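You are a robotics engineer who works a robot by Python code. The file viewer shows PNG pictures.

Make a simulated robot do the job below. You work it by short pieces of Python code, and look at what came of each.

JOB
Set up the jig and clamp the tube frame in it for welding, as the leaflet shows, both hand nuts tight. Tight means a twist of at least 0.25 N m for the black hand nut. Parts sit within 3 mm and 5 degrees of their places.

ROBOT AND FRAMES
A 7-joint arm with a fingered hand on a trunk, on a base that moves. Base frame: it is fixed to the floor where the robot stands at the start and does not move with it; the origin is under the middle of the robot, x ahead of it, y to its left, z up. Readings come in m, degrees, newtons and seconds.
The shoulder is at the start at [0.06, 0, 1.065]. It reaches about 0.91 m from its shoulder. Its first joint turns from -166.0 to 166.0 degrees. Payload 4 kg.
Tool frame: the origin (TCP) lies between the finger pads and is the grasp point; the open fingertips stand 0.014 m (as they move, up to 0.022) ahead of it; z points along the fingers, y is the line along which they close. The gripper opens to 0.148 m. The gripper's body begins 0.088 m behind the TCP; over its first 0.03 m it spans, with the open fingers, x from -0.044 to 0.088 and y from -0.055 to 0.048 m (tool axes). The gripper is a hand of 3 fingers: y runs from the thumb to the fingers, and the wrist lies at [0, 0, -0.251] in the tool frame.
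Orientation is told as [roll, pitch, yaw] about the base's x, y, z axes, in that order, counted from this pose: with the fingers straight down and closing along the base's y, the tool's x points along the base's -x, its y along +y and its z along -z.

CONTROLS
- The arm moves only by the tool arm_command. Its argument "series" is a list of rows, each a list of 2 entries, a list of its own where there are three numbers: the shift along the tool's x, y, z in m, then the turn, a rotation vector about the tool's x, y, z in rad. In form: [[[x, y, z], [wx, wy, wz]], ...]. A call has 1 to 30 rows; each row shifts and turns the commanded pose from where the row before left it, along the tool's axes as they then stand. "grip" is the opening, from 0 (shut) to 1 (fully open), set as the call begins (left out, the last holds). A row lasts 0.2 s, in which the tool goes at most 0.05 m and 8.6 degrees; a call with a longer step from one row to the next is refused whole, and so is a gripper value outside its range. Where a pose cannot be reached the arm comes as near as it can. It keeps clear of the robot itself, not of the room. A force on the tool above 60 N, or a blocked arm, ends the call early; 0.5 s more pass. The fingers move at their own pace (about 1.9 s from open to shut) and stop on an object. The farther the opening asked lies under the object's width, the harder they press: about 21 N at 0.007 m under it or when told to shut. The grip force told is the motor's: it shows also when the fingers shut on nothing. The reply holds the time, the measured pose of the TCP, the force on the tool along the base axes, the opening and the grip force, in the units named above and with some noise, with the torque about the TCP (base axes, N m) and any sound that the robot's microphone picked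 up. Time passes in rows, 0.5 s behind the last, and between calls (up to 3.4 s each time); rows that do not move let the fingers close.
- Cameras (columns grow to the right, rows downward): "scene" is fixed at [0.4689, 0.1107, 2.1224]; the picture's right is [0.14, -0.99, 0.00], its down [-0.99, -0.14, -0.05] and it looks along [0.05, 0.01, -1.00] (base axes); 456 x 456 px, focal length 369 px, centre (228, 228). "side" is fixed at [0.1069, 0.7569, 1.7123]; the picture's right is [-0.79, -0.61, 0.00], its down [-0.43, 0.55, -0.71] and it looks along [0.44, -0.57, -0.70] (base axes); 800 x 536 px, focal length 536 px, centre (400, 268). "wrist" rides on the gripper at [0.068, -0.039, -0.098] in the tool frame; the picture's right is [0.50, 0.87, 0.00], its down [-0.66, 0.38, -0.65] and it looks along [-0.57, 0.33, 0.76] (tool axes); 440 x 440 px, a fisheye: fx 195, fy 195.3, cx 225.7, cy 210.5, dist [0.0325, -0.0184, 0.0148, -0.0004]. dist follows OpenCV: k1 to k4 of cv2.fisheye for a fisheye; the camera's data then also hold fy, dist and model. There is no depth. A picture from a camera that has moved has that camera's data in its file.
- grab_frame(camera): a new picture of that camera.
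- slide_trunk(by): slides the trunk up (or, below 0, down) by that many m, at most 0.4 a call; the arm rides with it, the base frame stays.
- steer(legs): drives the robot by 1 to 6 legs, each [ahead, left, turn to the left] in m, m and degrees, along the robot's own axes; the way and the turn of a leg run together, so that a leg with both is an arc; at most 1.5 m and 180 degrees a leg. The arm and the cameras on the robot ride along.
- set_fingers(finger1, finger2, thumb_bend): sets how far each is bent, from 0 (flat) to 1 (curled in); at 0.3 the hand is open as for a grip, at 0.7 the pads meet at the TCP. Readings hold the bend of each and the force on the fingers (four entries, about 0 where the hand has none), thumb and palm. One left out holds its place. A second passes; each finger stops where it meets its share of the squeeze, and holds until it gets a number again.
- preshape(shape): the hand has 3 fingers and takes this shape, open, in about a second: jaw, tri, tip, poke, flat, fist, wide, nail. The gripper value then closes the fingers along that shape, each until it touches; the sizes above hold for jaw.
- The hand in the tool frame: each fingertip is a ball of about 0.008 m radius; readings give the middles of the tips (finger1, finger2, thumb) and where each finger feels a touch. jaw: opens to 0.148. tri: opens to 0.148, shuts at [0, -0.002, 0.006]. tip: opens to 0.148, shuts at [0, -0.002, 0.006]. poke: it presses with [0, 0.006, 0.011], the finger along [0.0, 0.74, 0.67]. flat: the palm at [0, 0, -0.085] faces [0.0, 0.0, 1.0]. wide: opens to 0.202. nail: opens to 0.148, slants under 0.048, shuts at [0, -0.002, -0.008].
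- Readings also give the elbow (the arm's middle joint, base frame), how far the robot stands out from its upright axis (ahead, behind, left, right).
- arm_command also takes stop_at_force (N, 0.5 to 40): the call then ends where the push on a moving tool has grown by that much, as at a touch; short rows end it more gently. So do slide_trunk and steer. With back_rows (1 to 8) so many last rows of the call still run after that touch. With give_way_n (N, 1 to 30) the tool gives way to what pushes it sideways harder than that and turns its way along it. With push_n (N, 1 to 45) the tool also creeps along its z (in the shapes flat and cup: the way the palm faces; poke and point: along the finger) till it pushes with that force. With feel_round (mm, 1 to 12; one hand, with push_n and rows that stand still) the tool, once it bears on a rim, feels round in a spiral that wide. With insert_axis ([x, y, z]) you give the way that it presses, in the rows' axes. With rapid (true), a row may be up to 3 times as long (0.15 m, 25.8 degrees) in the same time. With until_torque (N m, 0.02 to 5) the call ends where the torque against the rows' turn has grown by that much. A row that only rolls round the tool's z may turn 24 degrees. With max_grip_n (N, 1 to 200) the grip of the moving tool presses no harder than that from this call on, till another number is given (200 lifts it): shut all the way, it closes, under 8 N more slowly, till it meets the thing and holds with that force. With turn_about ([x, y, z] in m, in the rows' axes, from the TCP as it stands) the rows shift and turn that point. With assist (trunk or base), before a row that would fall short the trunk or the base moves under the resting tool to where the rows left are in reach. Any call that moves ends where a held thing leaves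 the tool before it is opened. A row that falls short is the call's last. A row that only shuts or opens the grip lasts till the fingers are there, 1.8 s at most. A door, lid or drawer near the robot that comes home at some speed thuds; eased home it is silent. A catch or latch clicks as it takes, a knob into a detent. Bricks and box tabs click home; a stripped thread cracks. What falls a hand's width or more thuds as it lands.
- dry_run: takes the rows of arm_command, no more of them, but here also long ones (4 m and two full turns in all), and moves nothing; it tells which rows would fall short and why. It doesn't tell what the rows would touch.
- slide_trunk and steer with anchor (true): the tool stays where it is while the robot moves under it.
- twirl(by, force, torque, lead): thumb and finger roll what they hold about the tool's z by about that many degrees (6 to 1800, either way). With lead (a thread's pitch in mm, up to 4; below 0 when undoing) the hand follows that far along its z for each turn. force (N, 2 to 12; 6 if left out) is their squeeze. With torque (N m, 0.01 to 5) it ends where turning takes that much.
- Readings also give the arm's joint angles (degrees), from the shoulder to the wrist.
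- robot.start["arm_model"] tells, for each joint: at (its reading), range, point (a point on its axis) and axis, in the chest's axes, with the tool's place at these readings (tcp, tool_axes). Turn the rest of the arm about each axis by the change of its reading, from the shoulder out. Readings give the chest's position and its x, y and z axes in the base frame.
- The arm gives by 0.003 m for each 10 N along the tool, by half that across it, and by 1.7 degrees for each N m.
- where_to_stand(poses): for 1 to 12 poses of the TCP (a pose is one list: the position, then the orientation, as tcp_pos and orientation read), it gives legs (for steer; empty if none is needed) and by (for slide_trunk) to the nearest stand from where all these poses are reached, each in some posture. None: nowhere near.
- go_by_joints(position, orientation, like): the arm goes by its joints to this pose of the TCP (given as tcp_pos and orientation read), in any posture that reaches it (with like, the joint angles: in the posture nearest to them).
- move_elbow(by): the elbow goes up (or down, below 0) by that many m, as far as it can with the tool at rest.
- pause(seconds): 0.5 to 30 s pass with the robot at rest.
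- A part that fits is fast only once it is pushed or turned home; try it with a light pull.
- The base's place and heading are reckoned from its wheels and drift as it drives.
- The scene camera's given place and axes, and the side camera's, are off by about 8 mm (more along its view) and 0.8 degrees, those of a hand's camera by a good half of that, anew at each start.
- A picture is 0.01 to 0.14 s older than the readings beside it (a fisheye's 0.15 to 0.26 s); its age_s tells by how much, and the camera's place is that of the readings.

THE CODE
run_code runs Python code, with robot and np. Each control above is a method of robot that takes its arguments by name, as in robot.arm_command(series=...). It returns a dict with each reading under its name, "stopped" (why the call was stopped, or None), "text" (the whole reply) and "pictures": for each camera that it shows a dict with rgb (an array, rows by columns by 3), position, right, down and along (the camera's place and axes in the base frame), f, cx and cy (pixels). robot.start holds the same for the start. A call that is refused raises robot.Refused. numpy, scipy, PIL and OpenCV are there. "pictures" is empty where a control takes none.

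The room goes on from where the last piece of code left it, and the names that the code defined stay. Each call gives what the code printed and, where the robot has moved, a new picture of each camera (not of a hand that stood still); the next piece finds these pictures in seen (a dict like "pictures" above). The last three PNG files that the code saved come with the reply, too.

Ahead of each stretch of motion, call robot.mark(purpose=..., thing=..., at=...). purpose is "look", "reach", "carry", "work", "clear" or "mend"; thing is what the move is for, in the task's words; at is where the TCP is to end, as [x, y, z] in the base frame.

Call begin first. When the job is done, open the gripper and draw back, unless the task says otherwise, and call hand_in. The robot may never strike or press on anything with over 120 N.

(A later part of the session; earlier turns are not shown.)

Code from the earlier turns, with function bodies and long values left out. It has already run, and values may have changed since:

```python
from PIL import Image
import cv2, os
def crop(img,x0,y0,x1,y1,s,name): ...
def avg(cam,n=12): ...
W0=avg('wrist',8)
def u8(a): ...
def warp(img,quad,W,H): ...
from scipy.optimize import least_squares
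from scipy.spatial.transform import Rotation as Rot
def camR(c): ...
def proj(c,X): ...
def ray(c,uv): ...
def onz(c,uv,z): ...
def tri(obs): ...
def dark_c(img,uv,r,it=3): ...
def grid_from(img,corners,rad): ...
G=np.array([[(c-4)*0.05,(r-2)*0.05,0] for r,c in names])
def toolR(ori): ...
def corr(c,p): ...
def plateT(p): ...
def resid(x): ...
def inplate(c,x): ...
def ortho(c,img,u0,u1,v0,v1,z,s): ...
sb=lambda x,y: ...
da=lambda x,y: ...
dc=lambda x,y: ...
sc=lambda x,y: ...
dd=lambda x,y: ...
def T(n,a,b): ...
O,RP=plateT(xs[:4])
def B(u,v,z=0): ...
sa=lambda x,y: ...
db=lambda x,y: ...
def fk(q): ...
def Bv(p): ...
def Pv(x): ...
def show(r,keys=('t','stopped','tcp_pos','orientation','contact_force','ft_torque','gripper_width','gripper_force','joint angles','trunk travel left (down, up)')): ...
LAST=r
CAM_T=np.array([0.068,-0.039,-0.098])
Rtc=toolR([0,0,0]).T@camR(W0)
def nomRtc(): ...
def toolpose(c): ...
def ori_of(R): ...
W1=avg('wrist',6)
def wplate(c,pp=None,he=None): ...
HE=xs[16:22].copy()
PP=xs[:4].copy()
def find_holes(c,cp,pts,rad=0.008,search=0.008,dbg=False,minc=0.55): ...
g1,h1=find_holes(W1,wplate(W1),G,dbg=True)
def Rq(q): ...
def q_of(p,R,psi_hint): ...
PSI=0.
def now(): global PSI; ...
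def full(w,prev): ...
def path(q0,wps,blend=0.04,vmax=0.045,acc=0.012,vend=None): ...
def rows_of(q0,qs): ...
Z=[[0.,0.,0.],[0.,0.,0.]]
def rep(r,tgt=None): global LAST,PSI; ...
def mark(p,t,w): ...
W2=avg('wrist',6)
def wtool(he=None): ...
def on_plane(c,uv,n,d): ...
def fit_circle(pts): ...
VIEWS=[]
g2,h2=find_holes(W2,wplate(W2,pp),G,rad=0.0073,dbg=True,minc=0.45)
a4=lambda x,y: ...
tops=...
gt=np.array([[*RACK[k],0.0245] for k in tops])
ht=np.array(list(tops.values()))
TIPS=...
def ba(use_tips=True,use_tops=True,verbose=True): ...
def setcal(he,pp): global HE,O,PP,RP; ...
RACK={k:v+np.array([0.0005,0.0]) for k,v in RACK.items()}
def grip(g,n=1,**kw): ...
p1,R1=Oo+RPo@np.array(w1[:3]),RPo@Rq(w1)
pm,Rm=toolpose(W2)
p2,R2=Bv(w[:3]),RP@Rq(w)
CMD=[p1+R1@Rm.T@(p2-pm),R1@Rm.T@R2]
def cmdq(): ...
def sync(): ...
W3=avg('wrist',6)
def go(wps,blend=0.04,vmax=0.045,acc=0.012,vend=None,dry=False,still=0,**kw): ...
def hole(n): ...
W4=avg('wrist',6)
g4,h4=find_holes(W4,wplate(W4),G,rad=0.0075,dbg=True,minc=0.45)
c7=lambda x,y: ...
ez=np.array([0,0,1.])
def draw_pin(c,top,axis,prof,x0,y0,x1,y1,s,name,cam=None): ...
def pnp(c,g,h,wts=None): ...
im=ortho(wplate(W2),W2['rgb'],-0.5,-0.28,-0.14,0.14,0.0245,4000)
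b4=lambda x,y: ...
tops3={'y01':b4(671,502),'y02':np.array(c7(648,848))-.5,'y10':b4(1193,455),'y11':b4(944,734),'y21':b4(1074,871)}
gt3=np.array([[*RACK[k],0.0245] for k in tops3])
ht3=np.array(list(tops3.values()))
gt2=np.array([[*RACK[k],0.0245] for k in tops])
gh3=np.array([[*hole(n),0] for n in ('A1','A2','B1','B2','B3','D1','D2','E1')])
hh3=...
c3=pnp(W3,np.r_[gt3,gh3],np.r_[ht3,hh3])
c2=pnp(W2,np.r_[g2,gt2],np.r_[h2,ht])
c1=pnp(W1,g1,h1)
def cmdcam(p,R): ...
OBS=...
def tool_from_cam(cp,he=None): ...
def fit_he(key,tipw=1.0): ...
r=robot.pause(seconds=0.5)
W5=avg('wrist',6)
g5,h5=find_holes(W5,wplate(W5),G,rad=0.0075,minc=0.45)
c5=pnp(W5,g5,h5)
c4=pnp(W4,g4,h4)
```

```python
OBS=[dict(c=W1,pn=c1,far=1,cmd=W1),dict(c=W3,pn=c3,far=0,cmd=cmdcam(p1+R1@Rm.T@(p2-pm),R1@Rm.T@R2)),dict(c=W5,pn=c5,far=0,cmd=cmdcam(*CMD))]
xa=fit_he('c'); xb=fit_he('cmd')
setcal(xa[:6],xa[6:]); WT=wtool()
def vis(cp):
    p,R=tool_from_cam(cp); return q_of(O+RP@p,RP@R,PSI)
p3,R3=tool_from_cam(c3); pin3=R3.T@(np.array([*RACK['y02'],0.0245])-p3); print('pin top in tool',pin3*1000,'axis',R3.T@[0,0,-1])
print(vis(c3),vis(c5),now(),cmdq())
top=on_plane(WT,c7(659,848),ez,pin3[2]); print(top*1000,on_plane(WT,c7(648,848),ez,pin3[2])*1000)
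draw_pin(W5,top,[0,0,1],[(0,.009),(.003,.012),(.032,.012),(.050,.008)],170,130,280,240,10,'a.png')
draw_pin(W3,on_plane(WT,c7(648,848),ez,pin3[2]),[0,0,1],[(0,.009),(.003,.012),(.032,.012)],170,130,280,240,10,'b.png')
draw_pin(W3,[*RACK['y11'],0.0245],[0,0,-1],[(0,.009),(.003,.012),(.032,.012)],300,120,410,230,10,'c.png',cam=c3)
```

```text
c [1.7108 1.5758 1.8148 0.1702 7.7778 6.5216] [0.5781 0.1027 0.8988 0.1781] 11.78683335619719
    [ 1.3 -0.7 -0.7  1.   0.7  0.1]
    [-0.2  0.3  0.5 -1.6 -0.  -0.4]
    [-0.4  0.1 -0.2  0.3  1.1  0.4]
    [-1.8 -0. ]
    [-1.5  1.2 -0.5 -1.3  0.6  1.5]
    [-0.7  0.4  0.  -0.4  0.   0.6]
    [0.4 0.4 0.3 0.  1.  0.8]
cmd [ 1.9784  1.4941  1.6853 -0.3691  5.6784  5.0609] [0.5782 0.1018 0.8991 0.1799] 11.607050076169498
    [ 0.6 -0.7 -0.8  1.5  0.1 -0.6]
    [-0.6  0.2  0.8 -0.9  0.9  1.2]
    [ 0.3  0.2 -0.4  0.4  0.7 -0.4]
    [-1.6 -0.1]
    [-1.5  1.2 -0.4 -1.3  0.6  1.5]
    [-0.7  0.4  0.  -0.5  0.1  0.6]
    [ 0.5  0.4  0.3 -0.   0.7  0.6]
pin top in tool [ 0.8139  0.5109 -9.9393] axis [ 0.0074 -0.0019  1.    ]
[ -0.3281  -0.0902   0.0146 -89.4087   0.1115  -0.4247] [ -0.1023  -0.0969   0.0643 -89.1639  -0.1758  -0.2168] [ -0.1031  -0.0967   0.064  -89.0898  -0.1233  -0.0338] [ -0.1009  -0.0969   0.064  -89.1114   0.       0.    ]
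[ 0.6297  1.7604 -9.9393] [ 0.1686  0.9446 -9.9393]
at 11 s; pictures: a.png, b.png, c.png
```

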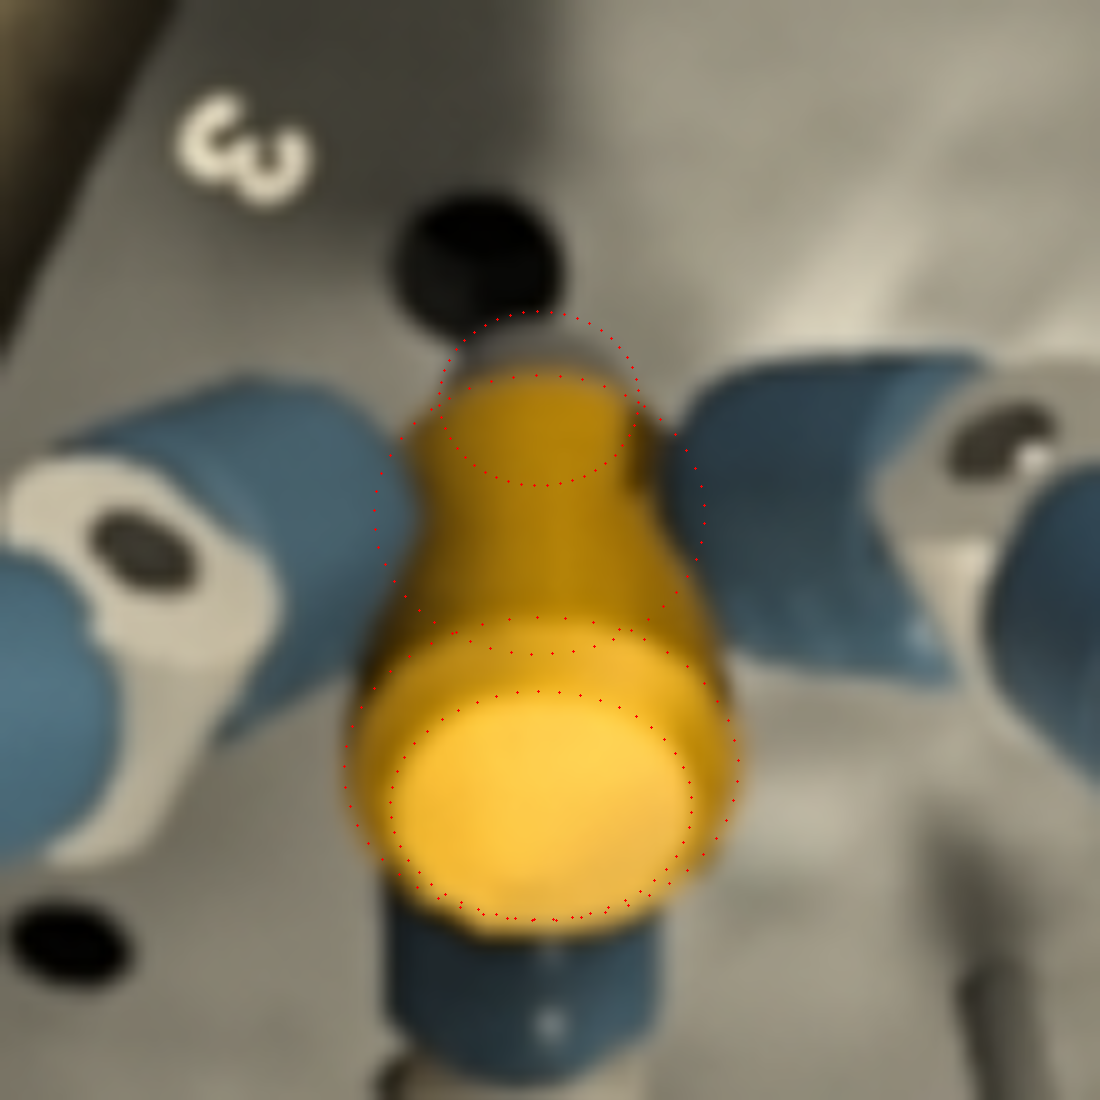

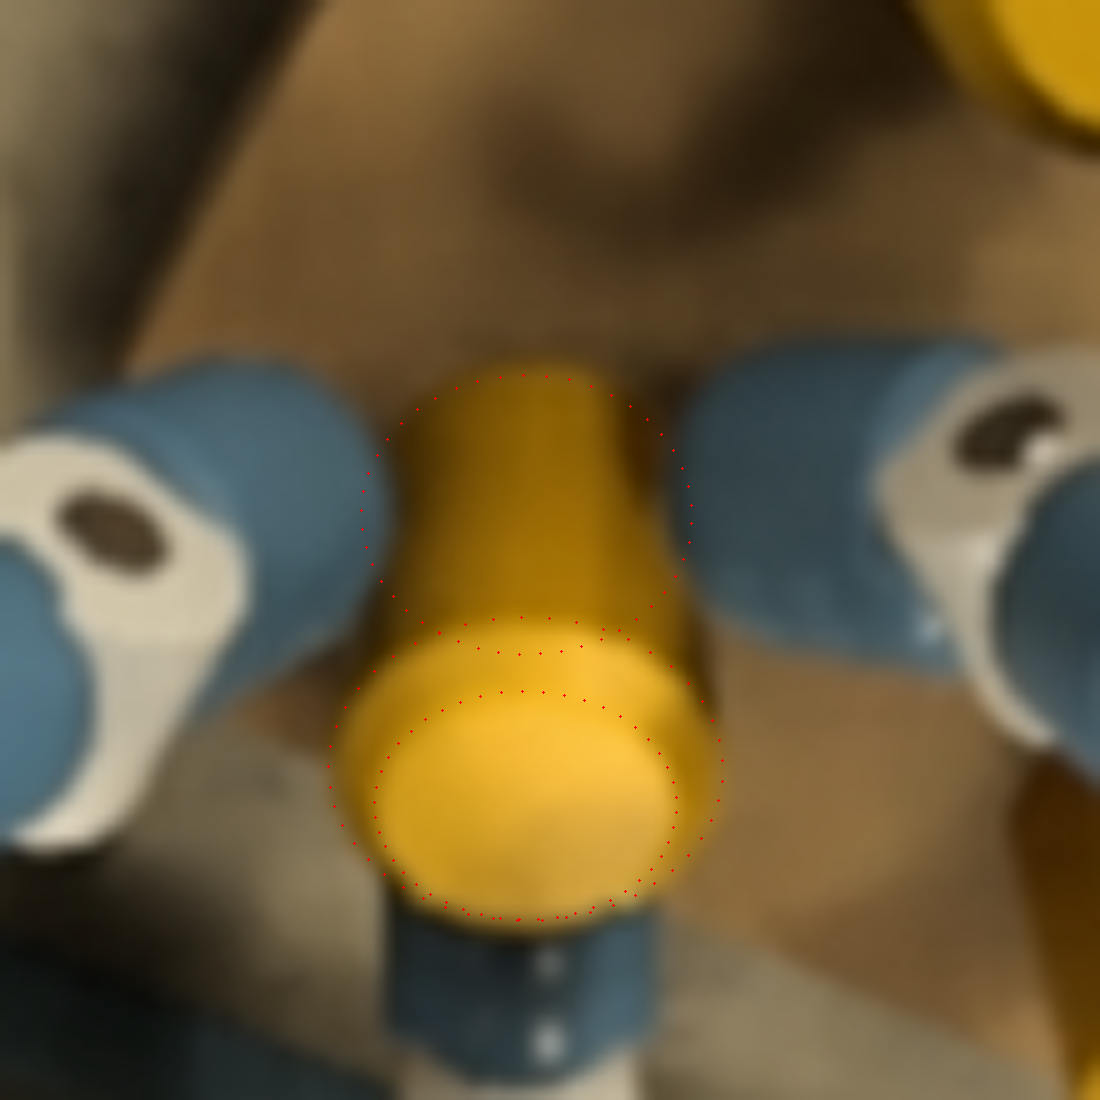

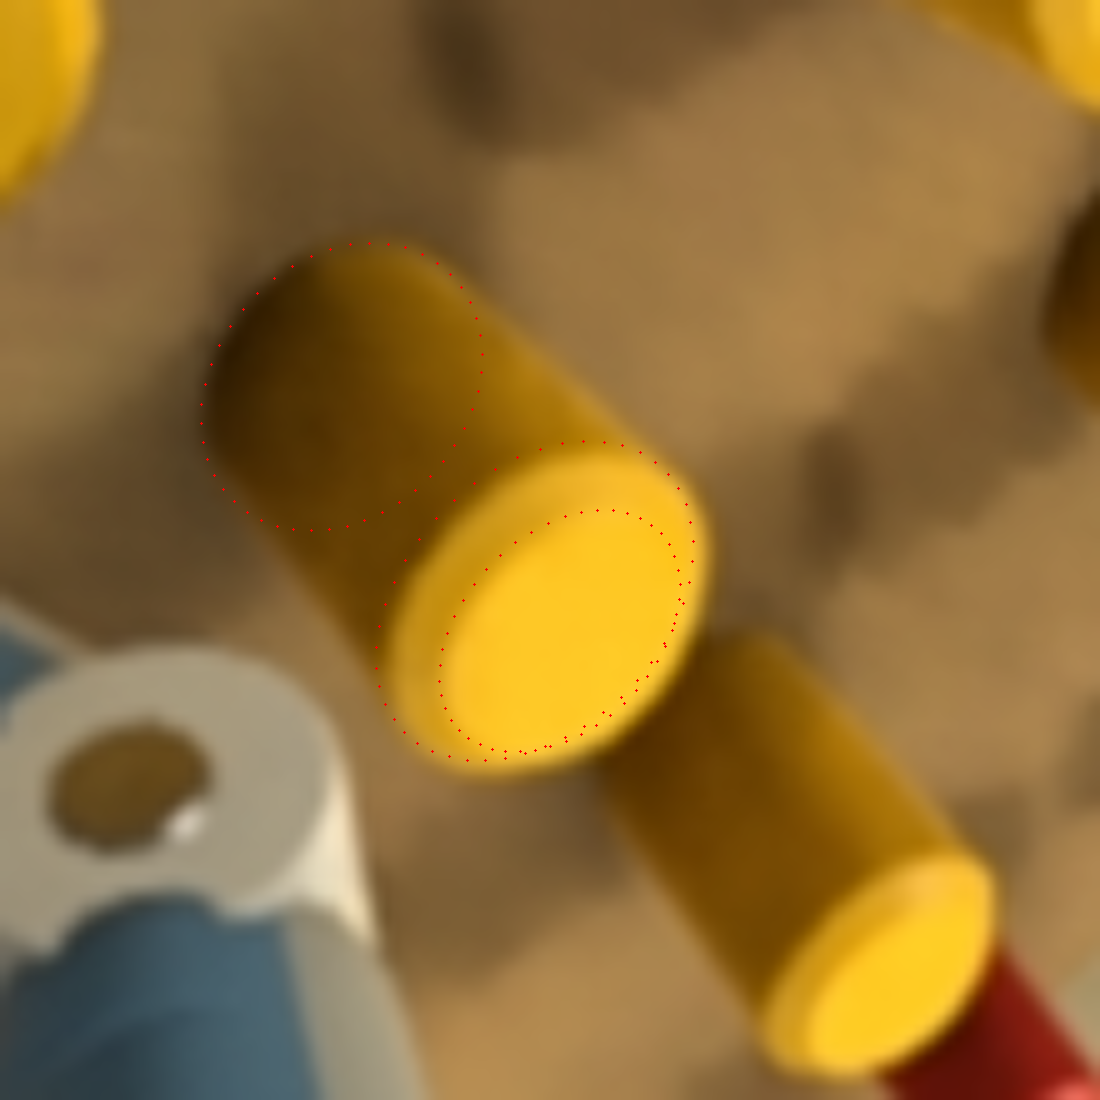

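```python
def look(n=4,pts=None,add=True,minc=0.45):
    c=avg('wrist',n); g,h=find_holes(c,wplate(c),G if pts is None else pts,rad=0.0075,minc=minc)
    cp=pnp(c,g,h); e=np.linalg.norm(proj(cp,g)-h-.5,axis=1)
    if e.max()>0.6: k=e<0.6; g,h=g[k],h[k]; cp=pnp(c,g,h)
    if add and len(g)>=8: OBS.append(dict(c=c,pn=cp,far=0,cmd=cmdcam(*CMD),stand=STAND))
    qv=vis(cp); print('  vis',np.round(qv[:3]*1000,1),np.round(qv[3:],2),'vis-cmd',np.round((qv-cmdq())[:3]*1000,1),'vis-read',np.round((qv-now())[:3]*1000,1))
    return c,cp,qv
STAND=1
w=[-0.0977,-0.1015,0.046,-89.5,0,0]
mark('carry','stop for A3',w)
q=go([[w[0],w[1],0.054,-89.5],w],blend=0.006,vmax=0.008,acc=0.005,still=2)
c,cp,qv=look()
pt,Rt=tool_from_cam(cp); print('shank tip',(pt+Rt@np.array([0.001,0.0015,0.040]))*1000)
crop(u8(c['rgb']),160,110,290,240,8,'a.png')
```

```text
t 12.3 stop: None | q [ -99.5 -102.5   45.6] [-89.63  -0.08   0.03] | err [-1.8 -1.  -0.4] [-0.13 -0.08  0.03]
   F [-0.5 -0.2 -0.6] T [0.02 0.02 0.  ] w 0.0189 gf 20.3 ff [22.0, 14.9, 0.0, 0.1, 19.2, 0.0] J [9.9, 4.0, 6.9, 131.2, -0.7, 45.0, -2.9] trunk 0.09
    ['mean force: [0.04, 0.24, -1.37]', 'touch: [[0.0127, 0.0059, 0.0062], [-0.0086, 0.0065, 0.0048], [0.0022, -0.0121, 0.0048]]', "joints allow a turn about the tool's z of: [170.0, -170.0]"]
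  dpos [-0.4  0.4 -0.1] drot [-0.14 -0.24 -0.02] rms 0.13 n 25 pos [-166.3 -138.7  143.3]
  vis [ -99.4 -102.3   45.8] [-89.65  -0.23  -0.2 ] vis-cmd [-1.7 -0.8 -0.2] vis-read [0.  0.1 0.1]
shank tip [-100.304  -101.0087    5.7461]
at 12 s; pictures: scene, wrist, side, a.png
```

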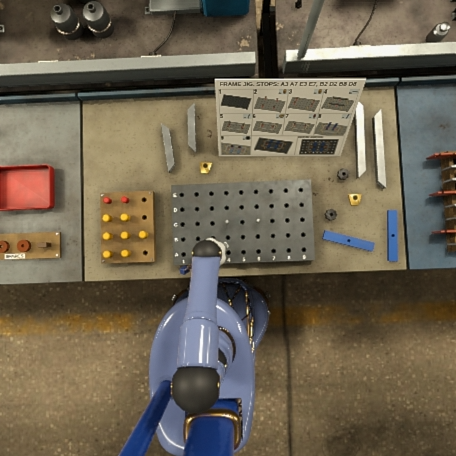

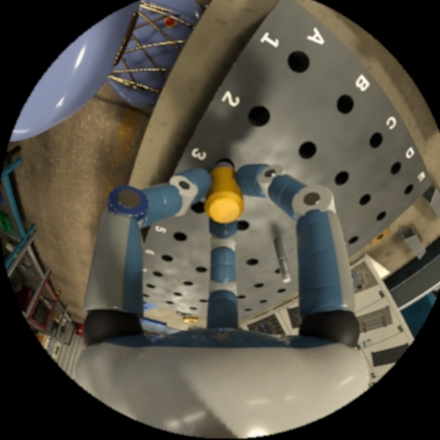

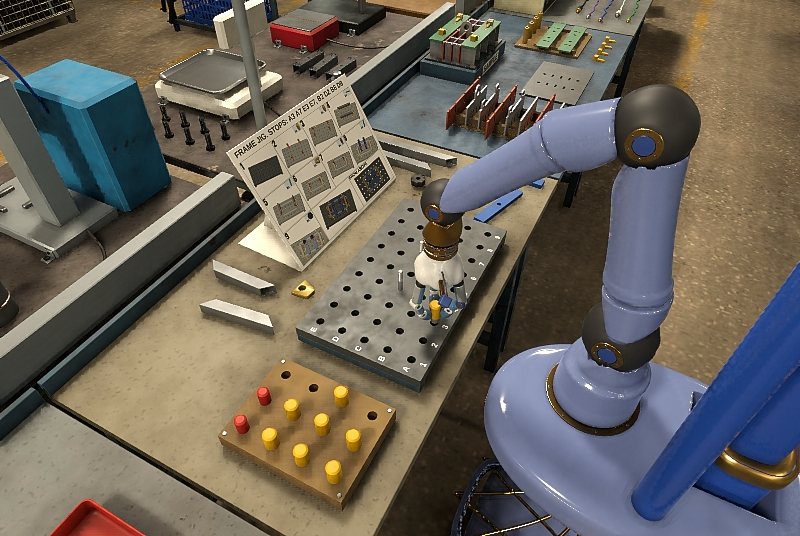

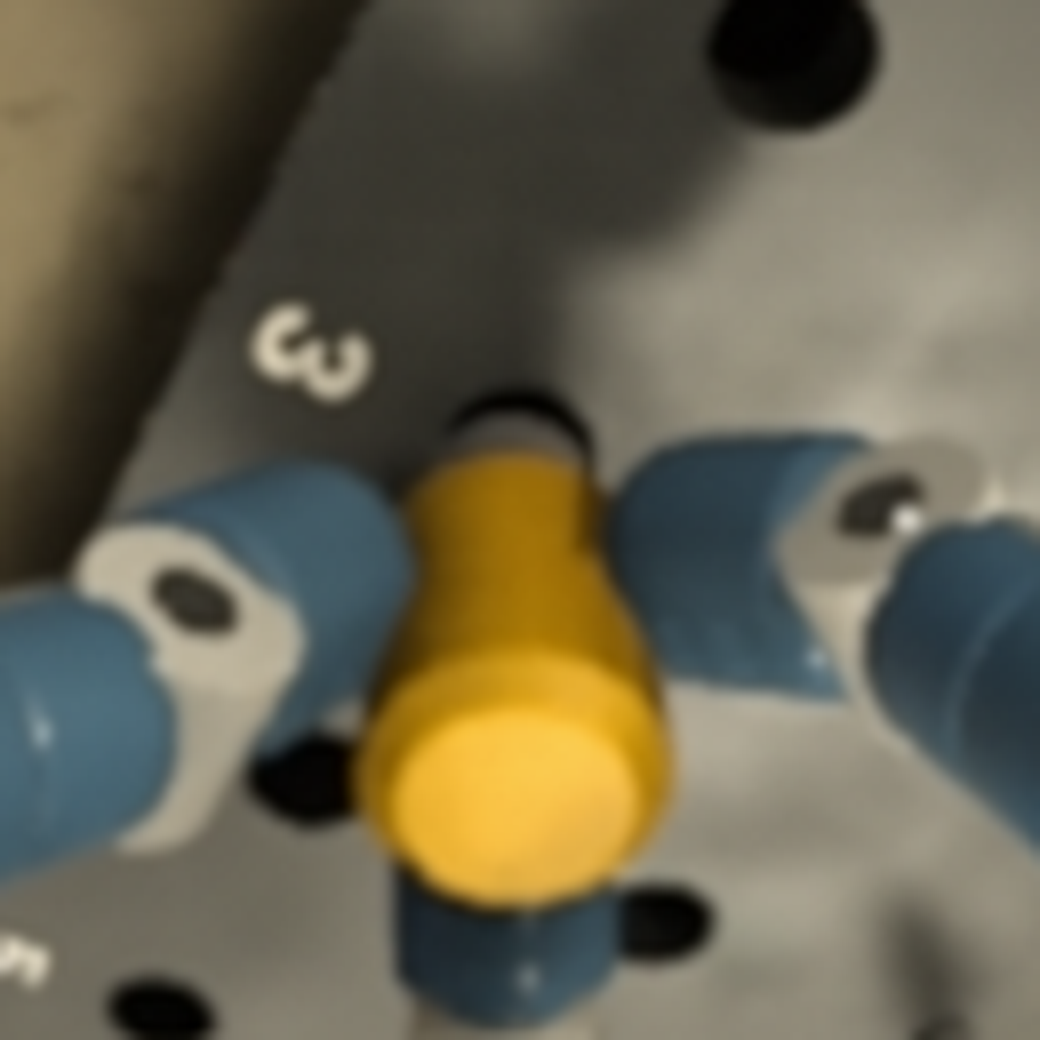

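```python
w=[-0.0975,-0.1008,0.018,-89.5,0,0]
mark('carry','stop for A3',[*hole('A3'),0.023])
q=go([[w[0],w[1],0.043],w],blend=0.001,vmax=0.004,acc=0.003,stop_at_force=8)
print(np.array(LAST['fingertips'])*1000)
```

```text
t 14.7 stop: stopped in row 8: the force on the tool changed by as much as was asked; the commanded pose now lies on the row's line, as far along as the tool got | q [ -99.  -101.1   22.1] [-89.58  -0.11  -0.03] | err [-1.5 -0.3  4.1] [-0.08 -0.11 -0.03]
   F [0.  0.1 2.3] T [-0.03  0.01  0.01] w 0.0195 gf 20.0 ff [22.1, 14.2, 0.0, 0.1, 19.4, 0.0] J [9.8, 7.2, 6.7, 132.6, -1.2, 40.4, -2.6] trunk 0.09
    ['touch: [[0.013, 0.006, 0.0063], [-0.0078, 0.0061, 0.0051], [0.0008, -0.0121, 0.0045]]', "joints allow a turn about the tool's z of: [180.0, -170.0]", "stopped in row 8: the force on the tool changed by as much as was asked; the commanded pose now lies on the row's line, as far along as the tool got"]
[[ 15.4   8.6   6.7]
 [-12.7   7.7   5.6]
 [  0.1 -16.4   5. ]]
at 15 s; pictures: scene, wrist, side
```

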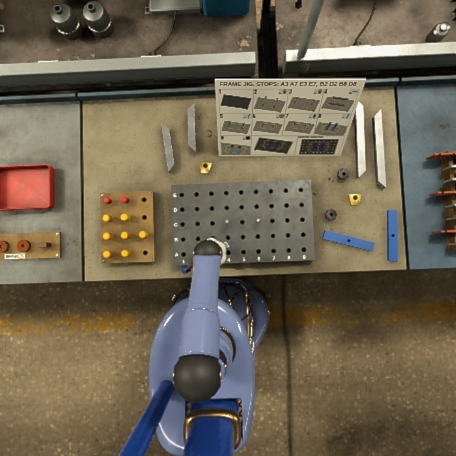

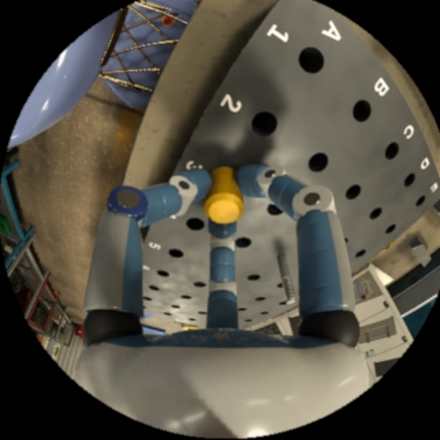

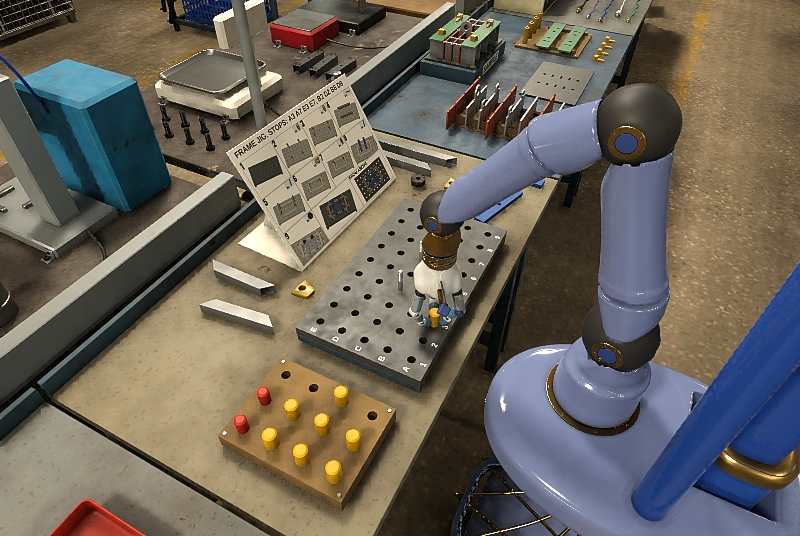

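```python
def go(wps,blend=0.04,vmax=0.045,acc=0.012,vend=None,dry=False,still=0,**kw):
    q0=cmdq()
    qs=path(q0,wps,blend,vmax,acc,vend); rows=rows_of(q0,qs)+[Z]*still
    if dry:
        print(len(rows),robot.dry_run(series=rows)['text']); return
    assert len(rows)<=30,len(rows)
    r=robot.arm_command(series=rows,**kw)
    if r['stopped'] and "row's line" in r['stopped']:
        global PSI
        PSI=qs[-1][3]; m=now(); Q=np.vstack([q0,qs]); best=None
        for a,b in zip(Q[:-1],Q[1:]):
            d=b-a; t=np.clip((m-a)[:3]@d[:3]/(d[:3]@d[:3]+1e-14),0,1); x=a+t*d; e=np.linalg.norm((x-m)[:3])
            if best is None or e<best[0]: best=(e,x)
        CMD[0],CMD[1]=Bv(best[1][:3]),RP@Rq(best[1]); r['text']=r['text'].replace(r['stopped'],''); r['stopped']=r['stopped'][:40]
    elif r['stopped'] or any(k in kw for k in('push_n','give_way_n')): sync()
    else: CMD[0],CMD[1]=Bv(qs[-1][:3]),RP@Rq(qs[-1])
    return rep(r,qs[-1])
CMD[0],CMD[1]=Bv([-0.0975,-0.1008,0.0221]),RP@Rq(w)
mark('work','stop in A3',[*hole('A3'),0.022])
q=go([[None,None,0.0175]],vmax=0.0025,acc=0.0025,still=2)
q=go([[None,None,0.0235]],vmax=0.003,acc=0.003,still=2)
```

```text
t 16.0 stop: None | q [ -98.4 -100.9   20. ] [-89.55  -0.07   0.13] | err [-0.9 -0.1  2.5] [-0.05 -0.07  0.13]
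   F [-0.  -0.2 12.4] T [-0.    0.09  0.02] w 0.0198 gf 20.1 ff [24.1, 15.5, 0.0, 0.0, 22.2, 0.0] J [9.8, 7.3, 6.7, 132.7, -1.2, 40.1, -2.6] trunk 0.09
    ['mean force: [1.37, -0.19, 11.92]', 'touch: [[0.0124, 0.0057, 0.0059], [-0.0079, 0.006, 0.0052], [0.0016, -0.0107, 0.0051]]', "joints allow a turn about the tool's z of: [180.0, -230.0]"]
t 17.3 stop: None | q [ -98.7 -100.6   22.1] [-89.62  -0.14  -0.03] | err [-1.2  0.2 -1.4] [-0.12 -0.14 -0.03]
   F [-0.4  0.7 -1.4] T [ 0.03  0.01 -0.01] w 0.0194 gf 19.9 ff [22.5, 14.1, 0.0, 0.0, 19.8, 0.0] J [9.7, 7.1, 6.7, 132.7, -1.3, 40.4, -2.4] trunk 0.09
    ['mean force: [0.43, 0.24, -1.07]', 'touch: [[0.0123, 0.0064, 0.0055], [-0.0079, 0.0054, 0.0046], [0.0007, -0.0115, 0.0052]]', "joints allow a turn about the tool's z of: [180.0, -170.0]"]
at 17 s; pictures: scene, wrist, side
```

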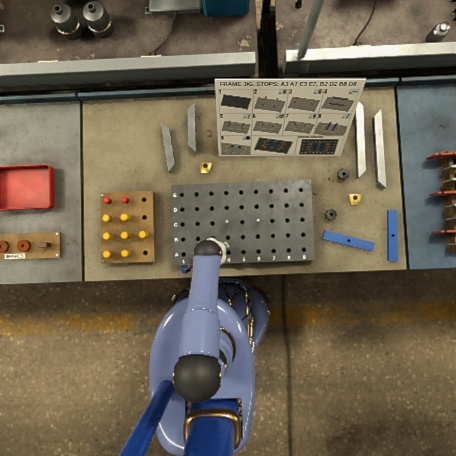

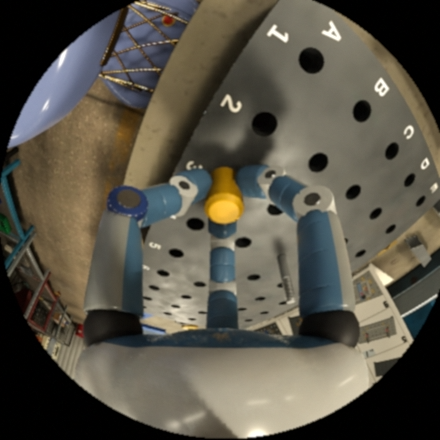

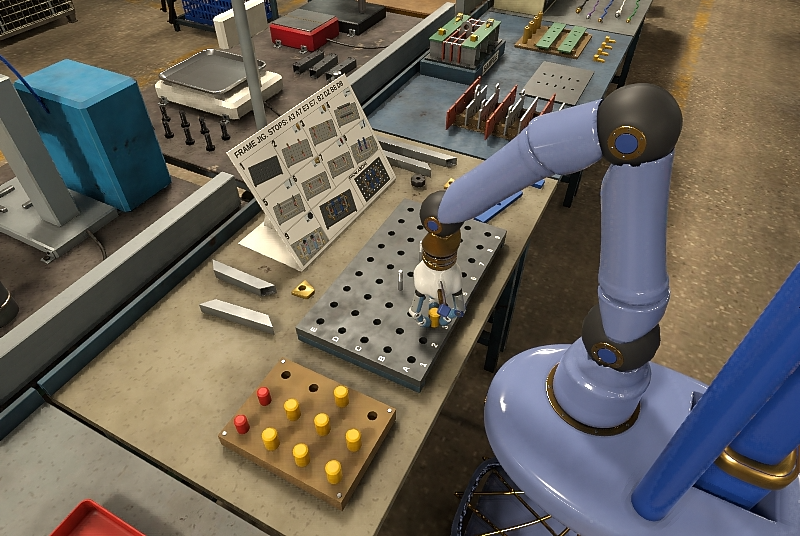

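```python
ca,cpa,qa=look()
q=go([[None,None,0.0262]],vmax=0.003,acc=0.003,still=2)
cb,cpb,qb=look()
im=np.hstack([u8(ca['rgb'])[150:240,180:270],u8(cb['rgb'])[150:240,180:270]]); Image.fromarray(im).resize((1440,720),Image.LANCZOS).save('a.png')
```

```text
dpos [-0.7 -0.9 -0.1] drot [-0.08 -0.18 -0.02] rms 0.13 n 21 pos [-166.  -138.1  119.7]
  vis [ -99.1 -101.7   22.1] [-89.63  -0.21  -0.21] vis-cmd [-1.6 -0.9 -1.4] vis-read [-0.4 -1.1  0.1]
t 18.4 stop: None | q [ -99.5 -100.8   23. ] [-89.64  -0.22   0.03] | err [-2.   0.  -3.2] [-0.14 -0.22  0.03]
   F [ 0.1  0.3 -1.6] T [0.   0.   0.02] w 0.0194 gf 19.8 ff [22.1, 14.0, 0.0, 0.1, 19.6, 0.0] J [9.7, 6.8, 6.7, 132.5, -1.2, 40.9, -2.5] trunk 0.09
    ['mean force: [0.71, 0.04, -1.1]', 'touch: [[0.0114, 0.006, 0.0059], [-0.0076, 0.0059, 0.0057], [0.0009, -0.012, 0.005]]', "joints allow a turn about the tool's z of: [180.0, -170.0]"]
  dpos [-0.1 -1.   1.4] drot [ 0.03 -0.25 -0.  ] rms 0.12 n 21 pos [-166.1 -138.1  122.3]
  vis [ -99.2 -101.7   24.7] [-89.64  -0.19  -0.21] vis-cmd [-1.7 -0.9 -1.5] vis-read [ 0.3 -0.9  1.7]
at 18 s; pictures: scene, wrist, side, a.png
```

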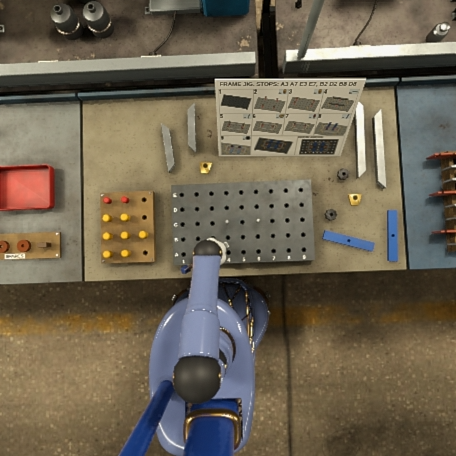

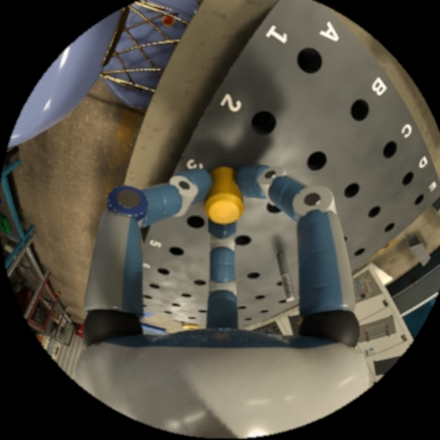

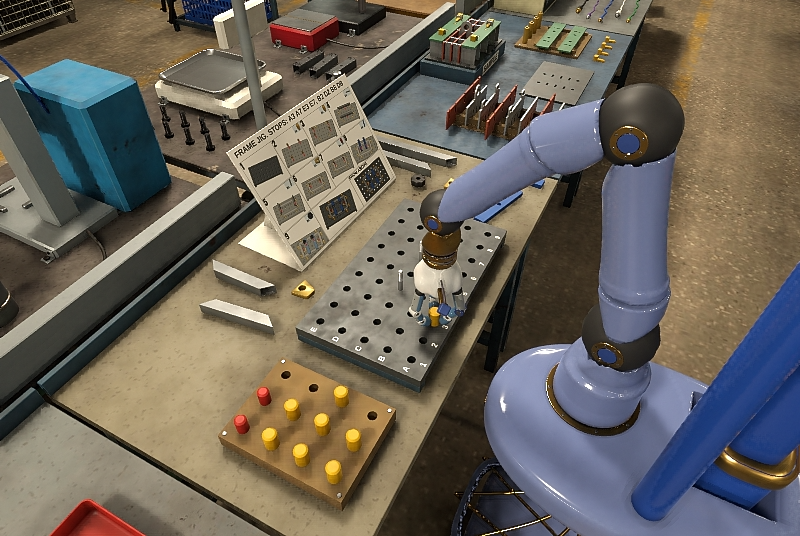

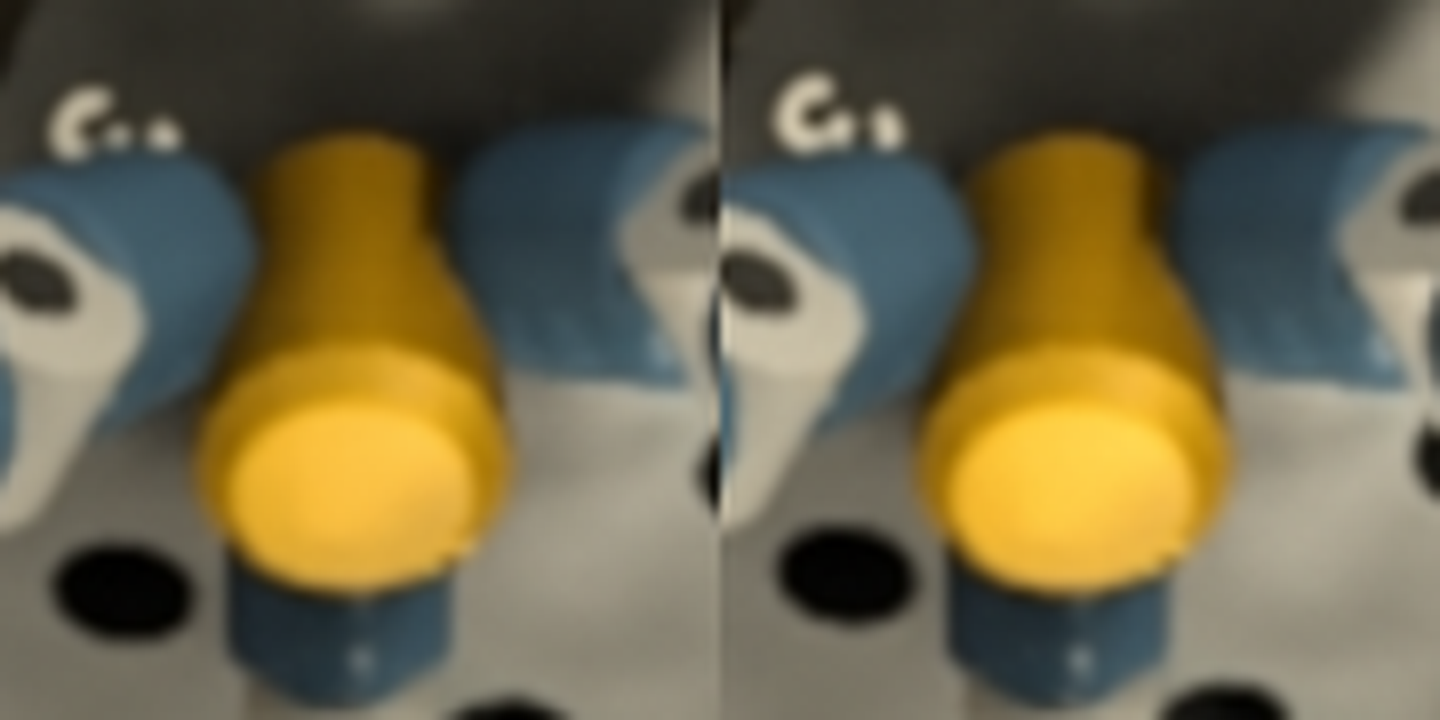

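```python
mark('work','stop in A3',[*hole('A3'),0.022])
q=go([[None,None,0.020]],vmax=0.004,acc=0.004)
def release_and_go(wps,g,wait=2,blend=0.03,vmax=0.045,acc=0.012,vend=0.007,still=0,**kw):
    q0=cmdq(); qs=path(q0,wps,blend,vmax,acc,vend); rows=[Z]*wait+rows_of(q0,qs)+[Z]*still
    assert len(rows)<=30,len(rows)
    r=robot.arm_command(series=rows,grip=g,**kw)
    if r['stopped']: sync()
    else: CMD[0],CMD[1]=Bv(qs[-1][:3]),RP@Rq(qs[-1])
    return rep(r,qs[-1])
def to_rack(name,thing,zs=0.085,zg=0.0145,g=0.30):
    w=[RACK[name][0],RACK[name][1],zg,-90,0,0]
    mark('reach',thing,w)
    return release_and_go([[None,None,zs],[w[0],w[1],zs,-90,0,0],w],g,blend=[0.03,0.03],still=1)
q=to_rack('y01','stop for A7')
c=avg('wrist',3); crop(u8(c['rgb']),140,110,310,280,6,'a.png')
```

```text
t 19.3 stop: None | q [ -98.9 -101.5   20.8] [-89.55  -0.02  -0.02] | err [-1.4 -0.7  0.8] [-0.05 -0.02 -0.02]
   F [1.  0.2 7.1] T [-0.    0.04 -0.03] w 0.0195 gf 19.6 ff [22.8, 14.4, 0.0, 0.1, 20.5, 0.0] J [9.7, 7.3, 6.7, 132.7, -1.3, 40.2, -2.4] trunk 0.09
    ['touch: [[0.012, 0.0058, 0.0068], [-0.0087, 0.0067, 0.0048], [0.0013, -0.0106, 0.0054]]', "joints allow a turn about the tool's z of: [180.0, -230.0]"]
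t 24.6 stop: None | q [-389.7  -89.5   14. ] [-90.13  -0.15  -0.06] | err [-0.7  0.2 -0.5] [-0.13 -0.15 -0.06]
   F [-0.3 -0.2  0.5] T [0.   0.02 0.01] w 0.0436 gf 0.1 ff [0.0, 0.0, 0.1, 0.0, 0.0, 0.0] J [-21.8, 24.7, 22.1, 110.5, -12.2, 47.3, 50.5] trunk 0.09
    ["joints allow a turn about the tool's z of: [180.0, -260.0]"]
at 25 s; pictures: scene, wrist, side, a.png
```

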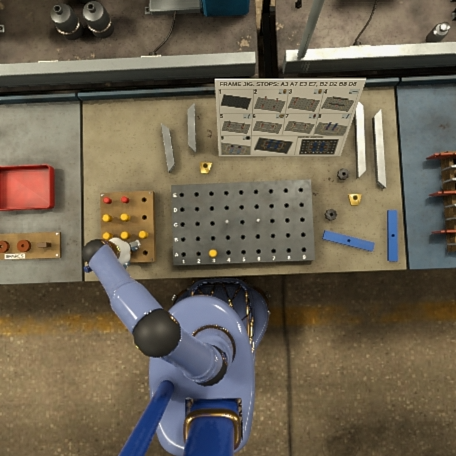

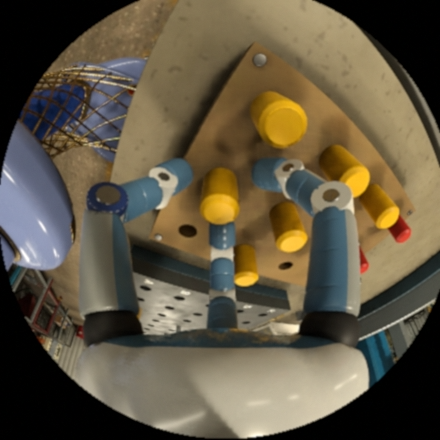

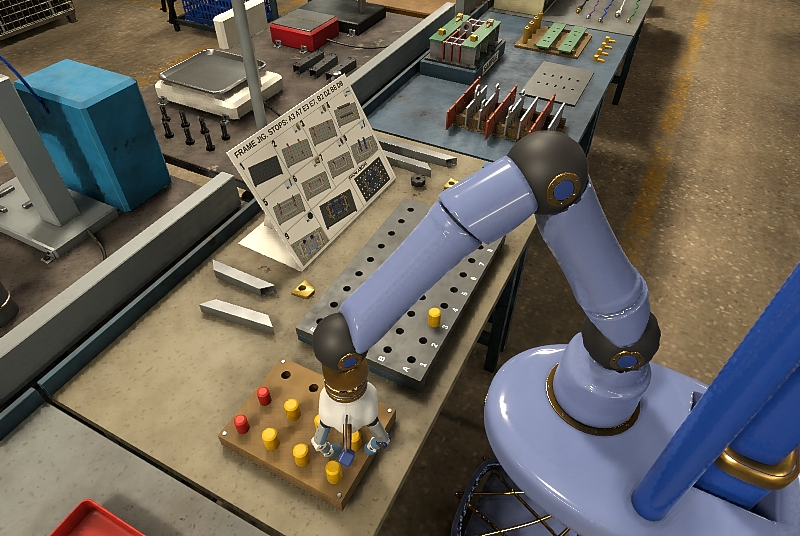

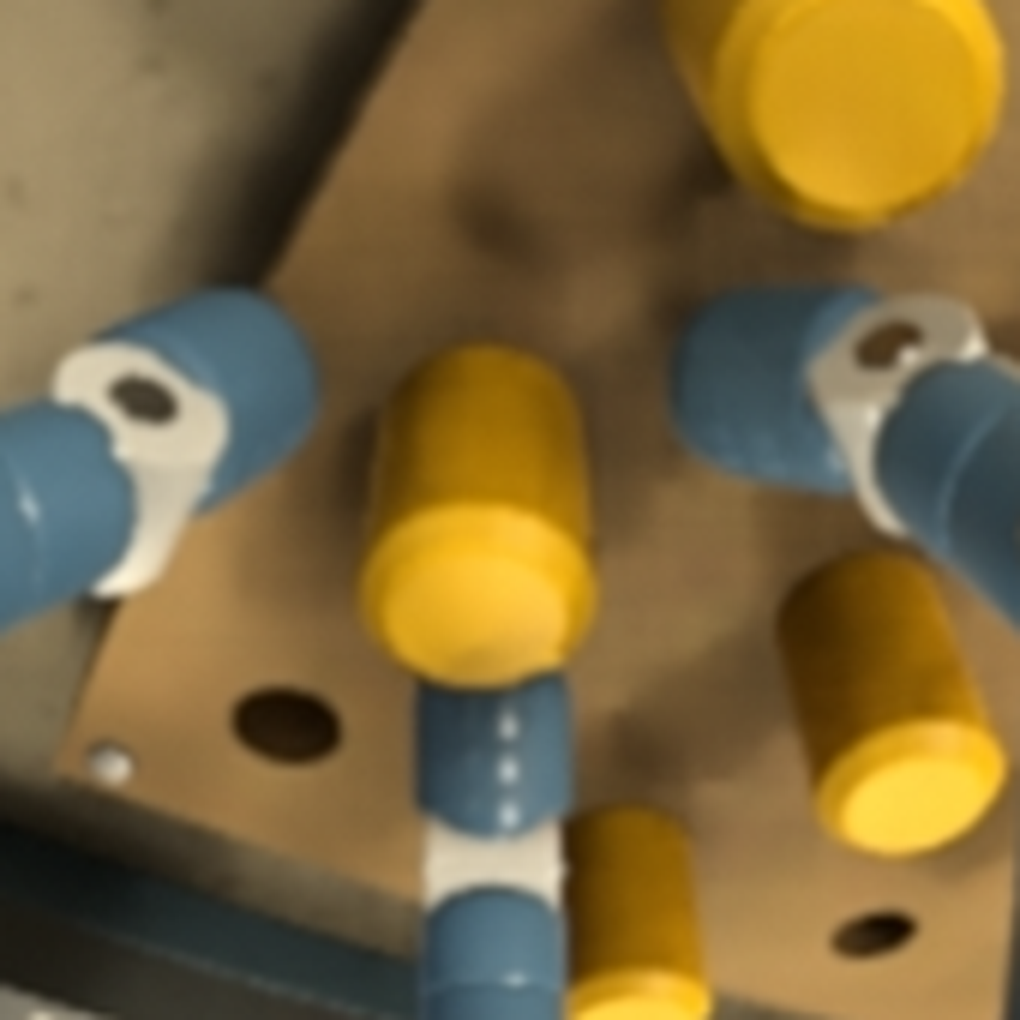

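```python
from scipy.ndimage import map_coordinates, gaussian_filter
def grad_img(c):
    im=c['rgb'].astype(float); gx=np.stack([gaussian_filter(im[...,k],0.7,order=(0,1)) for k in range(3)],-1); gy=np.stack([gaussian_filter(im[...,k],0.7,order=(1,0)) for k in range(3)],-1)
    return np.sqrt(np.sqrt((gx**2+gy**2).sum(-1)))
def pin_in_hand(c,ztop,prof=((0,.009),(.003,.012)),rng=0.006):
    g=grad_img(c); t=np.linspace(0,2*np.pi,60,endpoint=False); best=(0,0,0)
    ring=np.concatenate([np.c_[r_*np.cos(t),r_*np.sin(t),np.full(60,ztop+d)] for d,r_ in prof])
    def sc_(x,y):
        p=proj(WT,ring+[x,y,0])-.5; return map_coordinates(g,[p[:,1],p[:,0]],order=1).mean()
    for x in np.arange(-rng,rng,0.0005):
        for y in np.arange(-rng,rng,0.0005):
            best=max(best,(sc_(x,y),x,y))
    _,x0,y0=best
    for x in x0+np.arange(-.0005,.0005,.0001):
        for y in y0+np.arange(-.0005,.0005,.0001):
            best=max(best,(sc_(x,y),x,y))
    return np.array(best[1:])
print('pin1',pin_in_hand(ca,-0.0105)*1000,pin_in_hand(cb,-0.0105)*1000)
def tipc(r):
    t=np.array(r['fingertips'])[:,:2]; e=np.array([[.866,.5],[-.866,.5],[0,-1]]); rr=(t*e).sum(1); return 2/3*(rr[:,None]*e).sum(0)
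def carry_pin(hn,thing,zc=0.09,zh=0.047,off=(0.001,0.)):
    h=hole(hn); w=[h[0]+off[0],h[1]+off[1],zh,-90,0,0]
    mark('carry',thing,[*h,0.022])
    return go([[None,None,zc],[w[0],w[1],zc,-90,0,0],w],blend=[0.02,0.02],acc=0.009,vend=0.007,still=2)
def pin_offset(hn,ztop,**kw):
    c,cp,qv=look(); xy=pin_in_hand(c,ztop,**kw); pt,Rt=tool_from_cam(cp); tip=pt+Rt@np.array([*xy,ztop+0.05])
    d=hole(hn)-tip[:2]; print('  in hand',np.round(xy*1000,1),'tips',np.round(tipc(LAST)*1000,1),'tip',np.round(tip*1000,1),'corr',np.round(d*1000,1))
    draw_pin(c,[*xy,ztop],[0,0,1],list(kw.get('prof',((0,.009),(.003,.012))))+[(.033,.012),(.049,.008)],170,130,280,240,6,'a.png')
    return d
q=grip(0.0,max_grip_n=20); zg=q[2]
q=carry_pin('A7','stop for A7')
d=pin_offset('A7',zg-0.025)
```

```text
pin1 [-0.1  2.1] [-0.2  2.2]
t 26.5 stop: None | q [-390.   -89.6   12.5] [-90.11  -0.19  -0.12] 
   F [ 0.1 -1.2  0. ] T [-0.03  0.04  0.01] w 0.022 gf 20.0 ff [16.4, 16.3, 0.0, 0.0, 19.2, 0.0] J [-21.9, 24.8, 22.0, 110.4, -12.2, 47.3, 50.6] trunk 0.09
    ['mean force: [-0.66, 0.02, 0.12]', 'touch: [[0.0097, 0.0049, 0.0043], [-0.0096, 0.0052, 0.005], [0.0018, -0.013, 0.0055]]', "joints allow a turn about the tool's z of: [180.0, -260.0]"]
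   tips [[13.7, 8.3, 5.0], [-14.0, 7.4, 4.6], [-0.3, -17.5, 5.4]]
t 30.6 stop: None | q [  98.  -100.4   46. ] [-90.17  -0.25  -0.04] | err [-3.  -0.4 -1. ] [-0.17 -0.25 -0.04]
   F [ 0.2 -0.  -2.3] T [-0.02  0.02 -0.03] w 0.0213 gf 20.6 ff [17.1, 15.9, 0.0, 0.1, 19.7, 0.0] J [26.1, 14.0, -9.1, 117.8, 2.7, 48.6, -36.7] trunk 0.09
    ['mean force: [0.2, 0.0, -1.61]', 'touch: [[0.0119, 0.005, 0.0042], [-0.0089, 0.0041, 0.0052], [0.0007, -0.0129, 0.0048]]', "joints allow a turn about the tool's z of: [260.0, -140.0]"]
  dpos [-0.7 -0.5  0.7] drot [-0.04 -0.19  0.03] rms 0.11 n 14 pos [  30.3 -136.6  144.4]
  vis [  97.6 -101.    46.9] [-90.14  -0.29  -0.22] vis-cmd [-3.4 -1.  -0.1] vis-read [-0.4 -0.5  0.9]
  in hand [-1.2 -0.4] tips [ 0.2 -1. ] tip [  98.9 -101.6    9.3] corr [1.1 1.6]
at 31 s; pictures: scene, wrist, side, a.png
```

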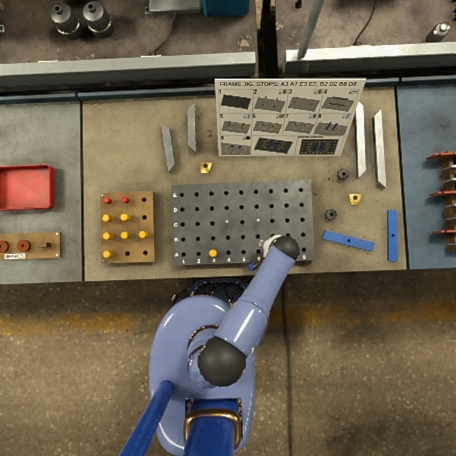

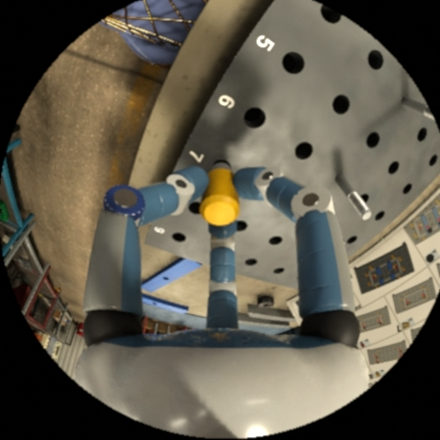

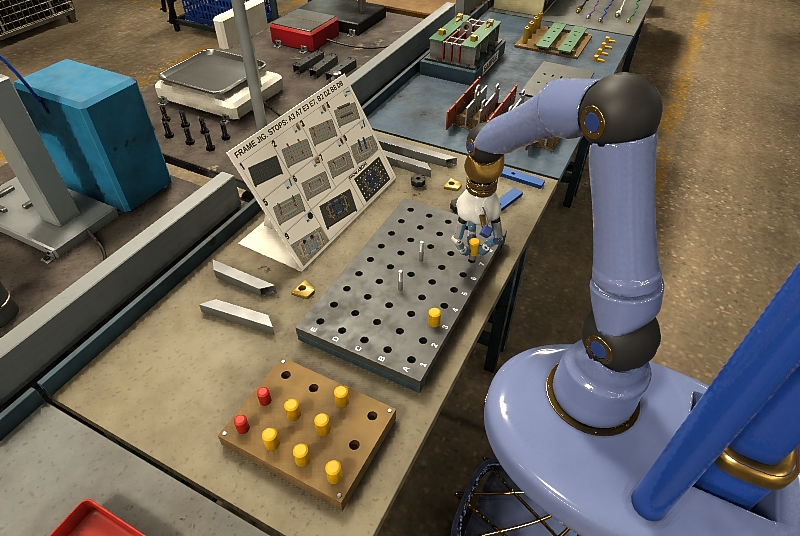

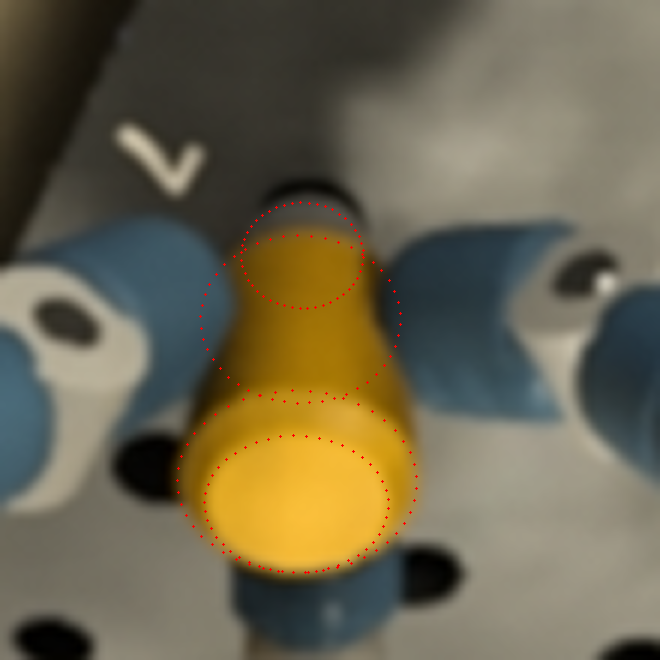

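```python
def insert(d,thing,zend=0.016,zlat=0.003,f=8):
    c0=cmdq(); w=[c0[0]+d[0],c0[1]+d[1],zend]
    mark('carry',thing,[w[0],w[1],zend+0.005])
    return go([[w[0],w[1],c0[2]-zlat],w],blend=0.001,vmax=0.004,acc=0.003,stop_at_force=f)
q=insert([0.0012,0.0013],'stop for A7')
```

```text
t 33.1 stop: stopped in row 9: the force on the tool  | q [100.3 -97.9  19.2] [-90.14  -0.27  -0.09] | err [-1.9  0.8  3.2] [-0.14 -0.27 -0.09]
   F [0.4 0.4 0.6] T [-0.03  0.02  0.  ] w 0.0209 gf 19.8 ff [17.7, 15.9, 0.0, 0.0, 21.4, 0.0] J [26.6, 17.2, -8.9, 118.9, 3.5, 44.3, -37.5] trunk 0.09
    ['touch: [[0.011, 0.0051, 0.0058], [-0.0091, 0.0039, 0.0052], [0.0012, -0.0141, 0.005]]', "joints allow a turn about the tool's z of: [260.0, -190.0]", '']
at 33 s; pictures: scene, wrist, side
```

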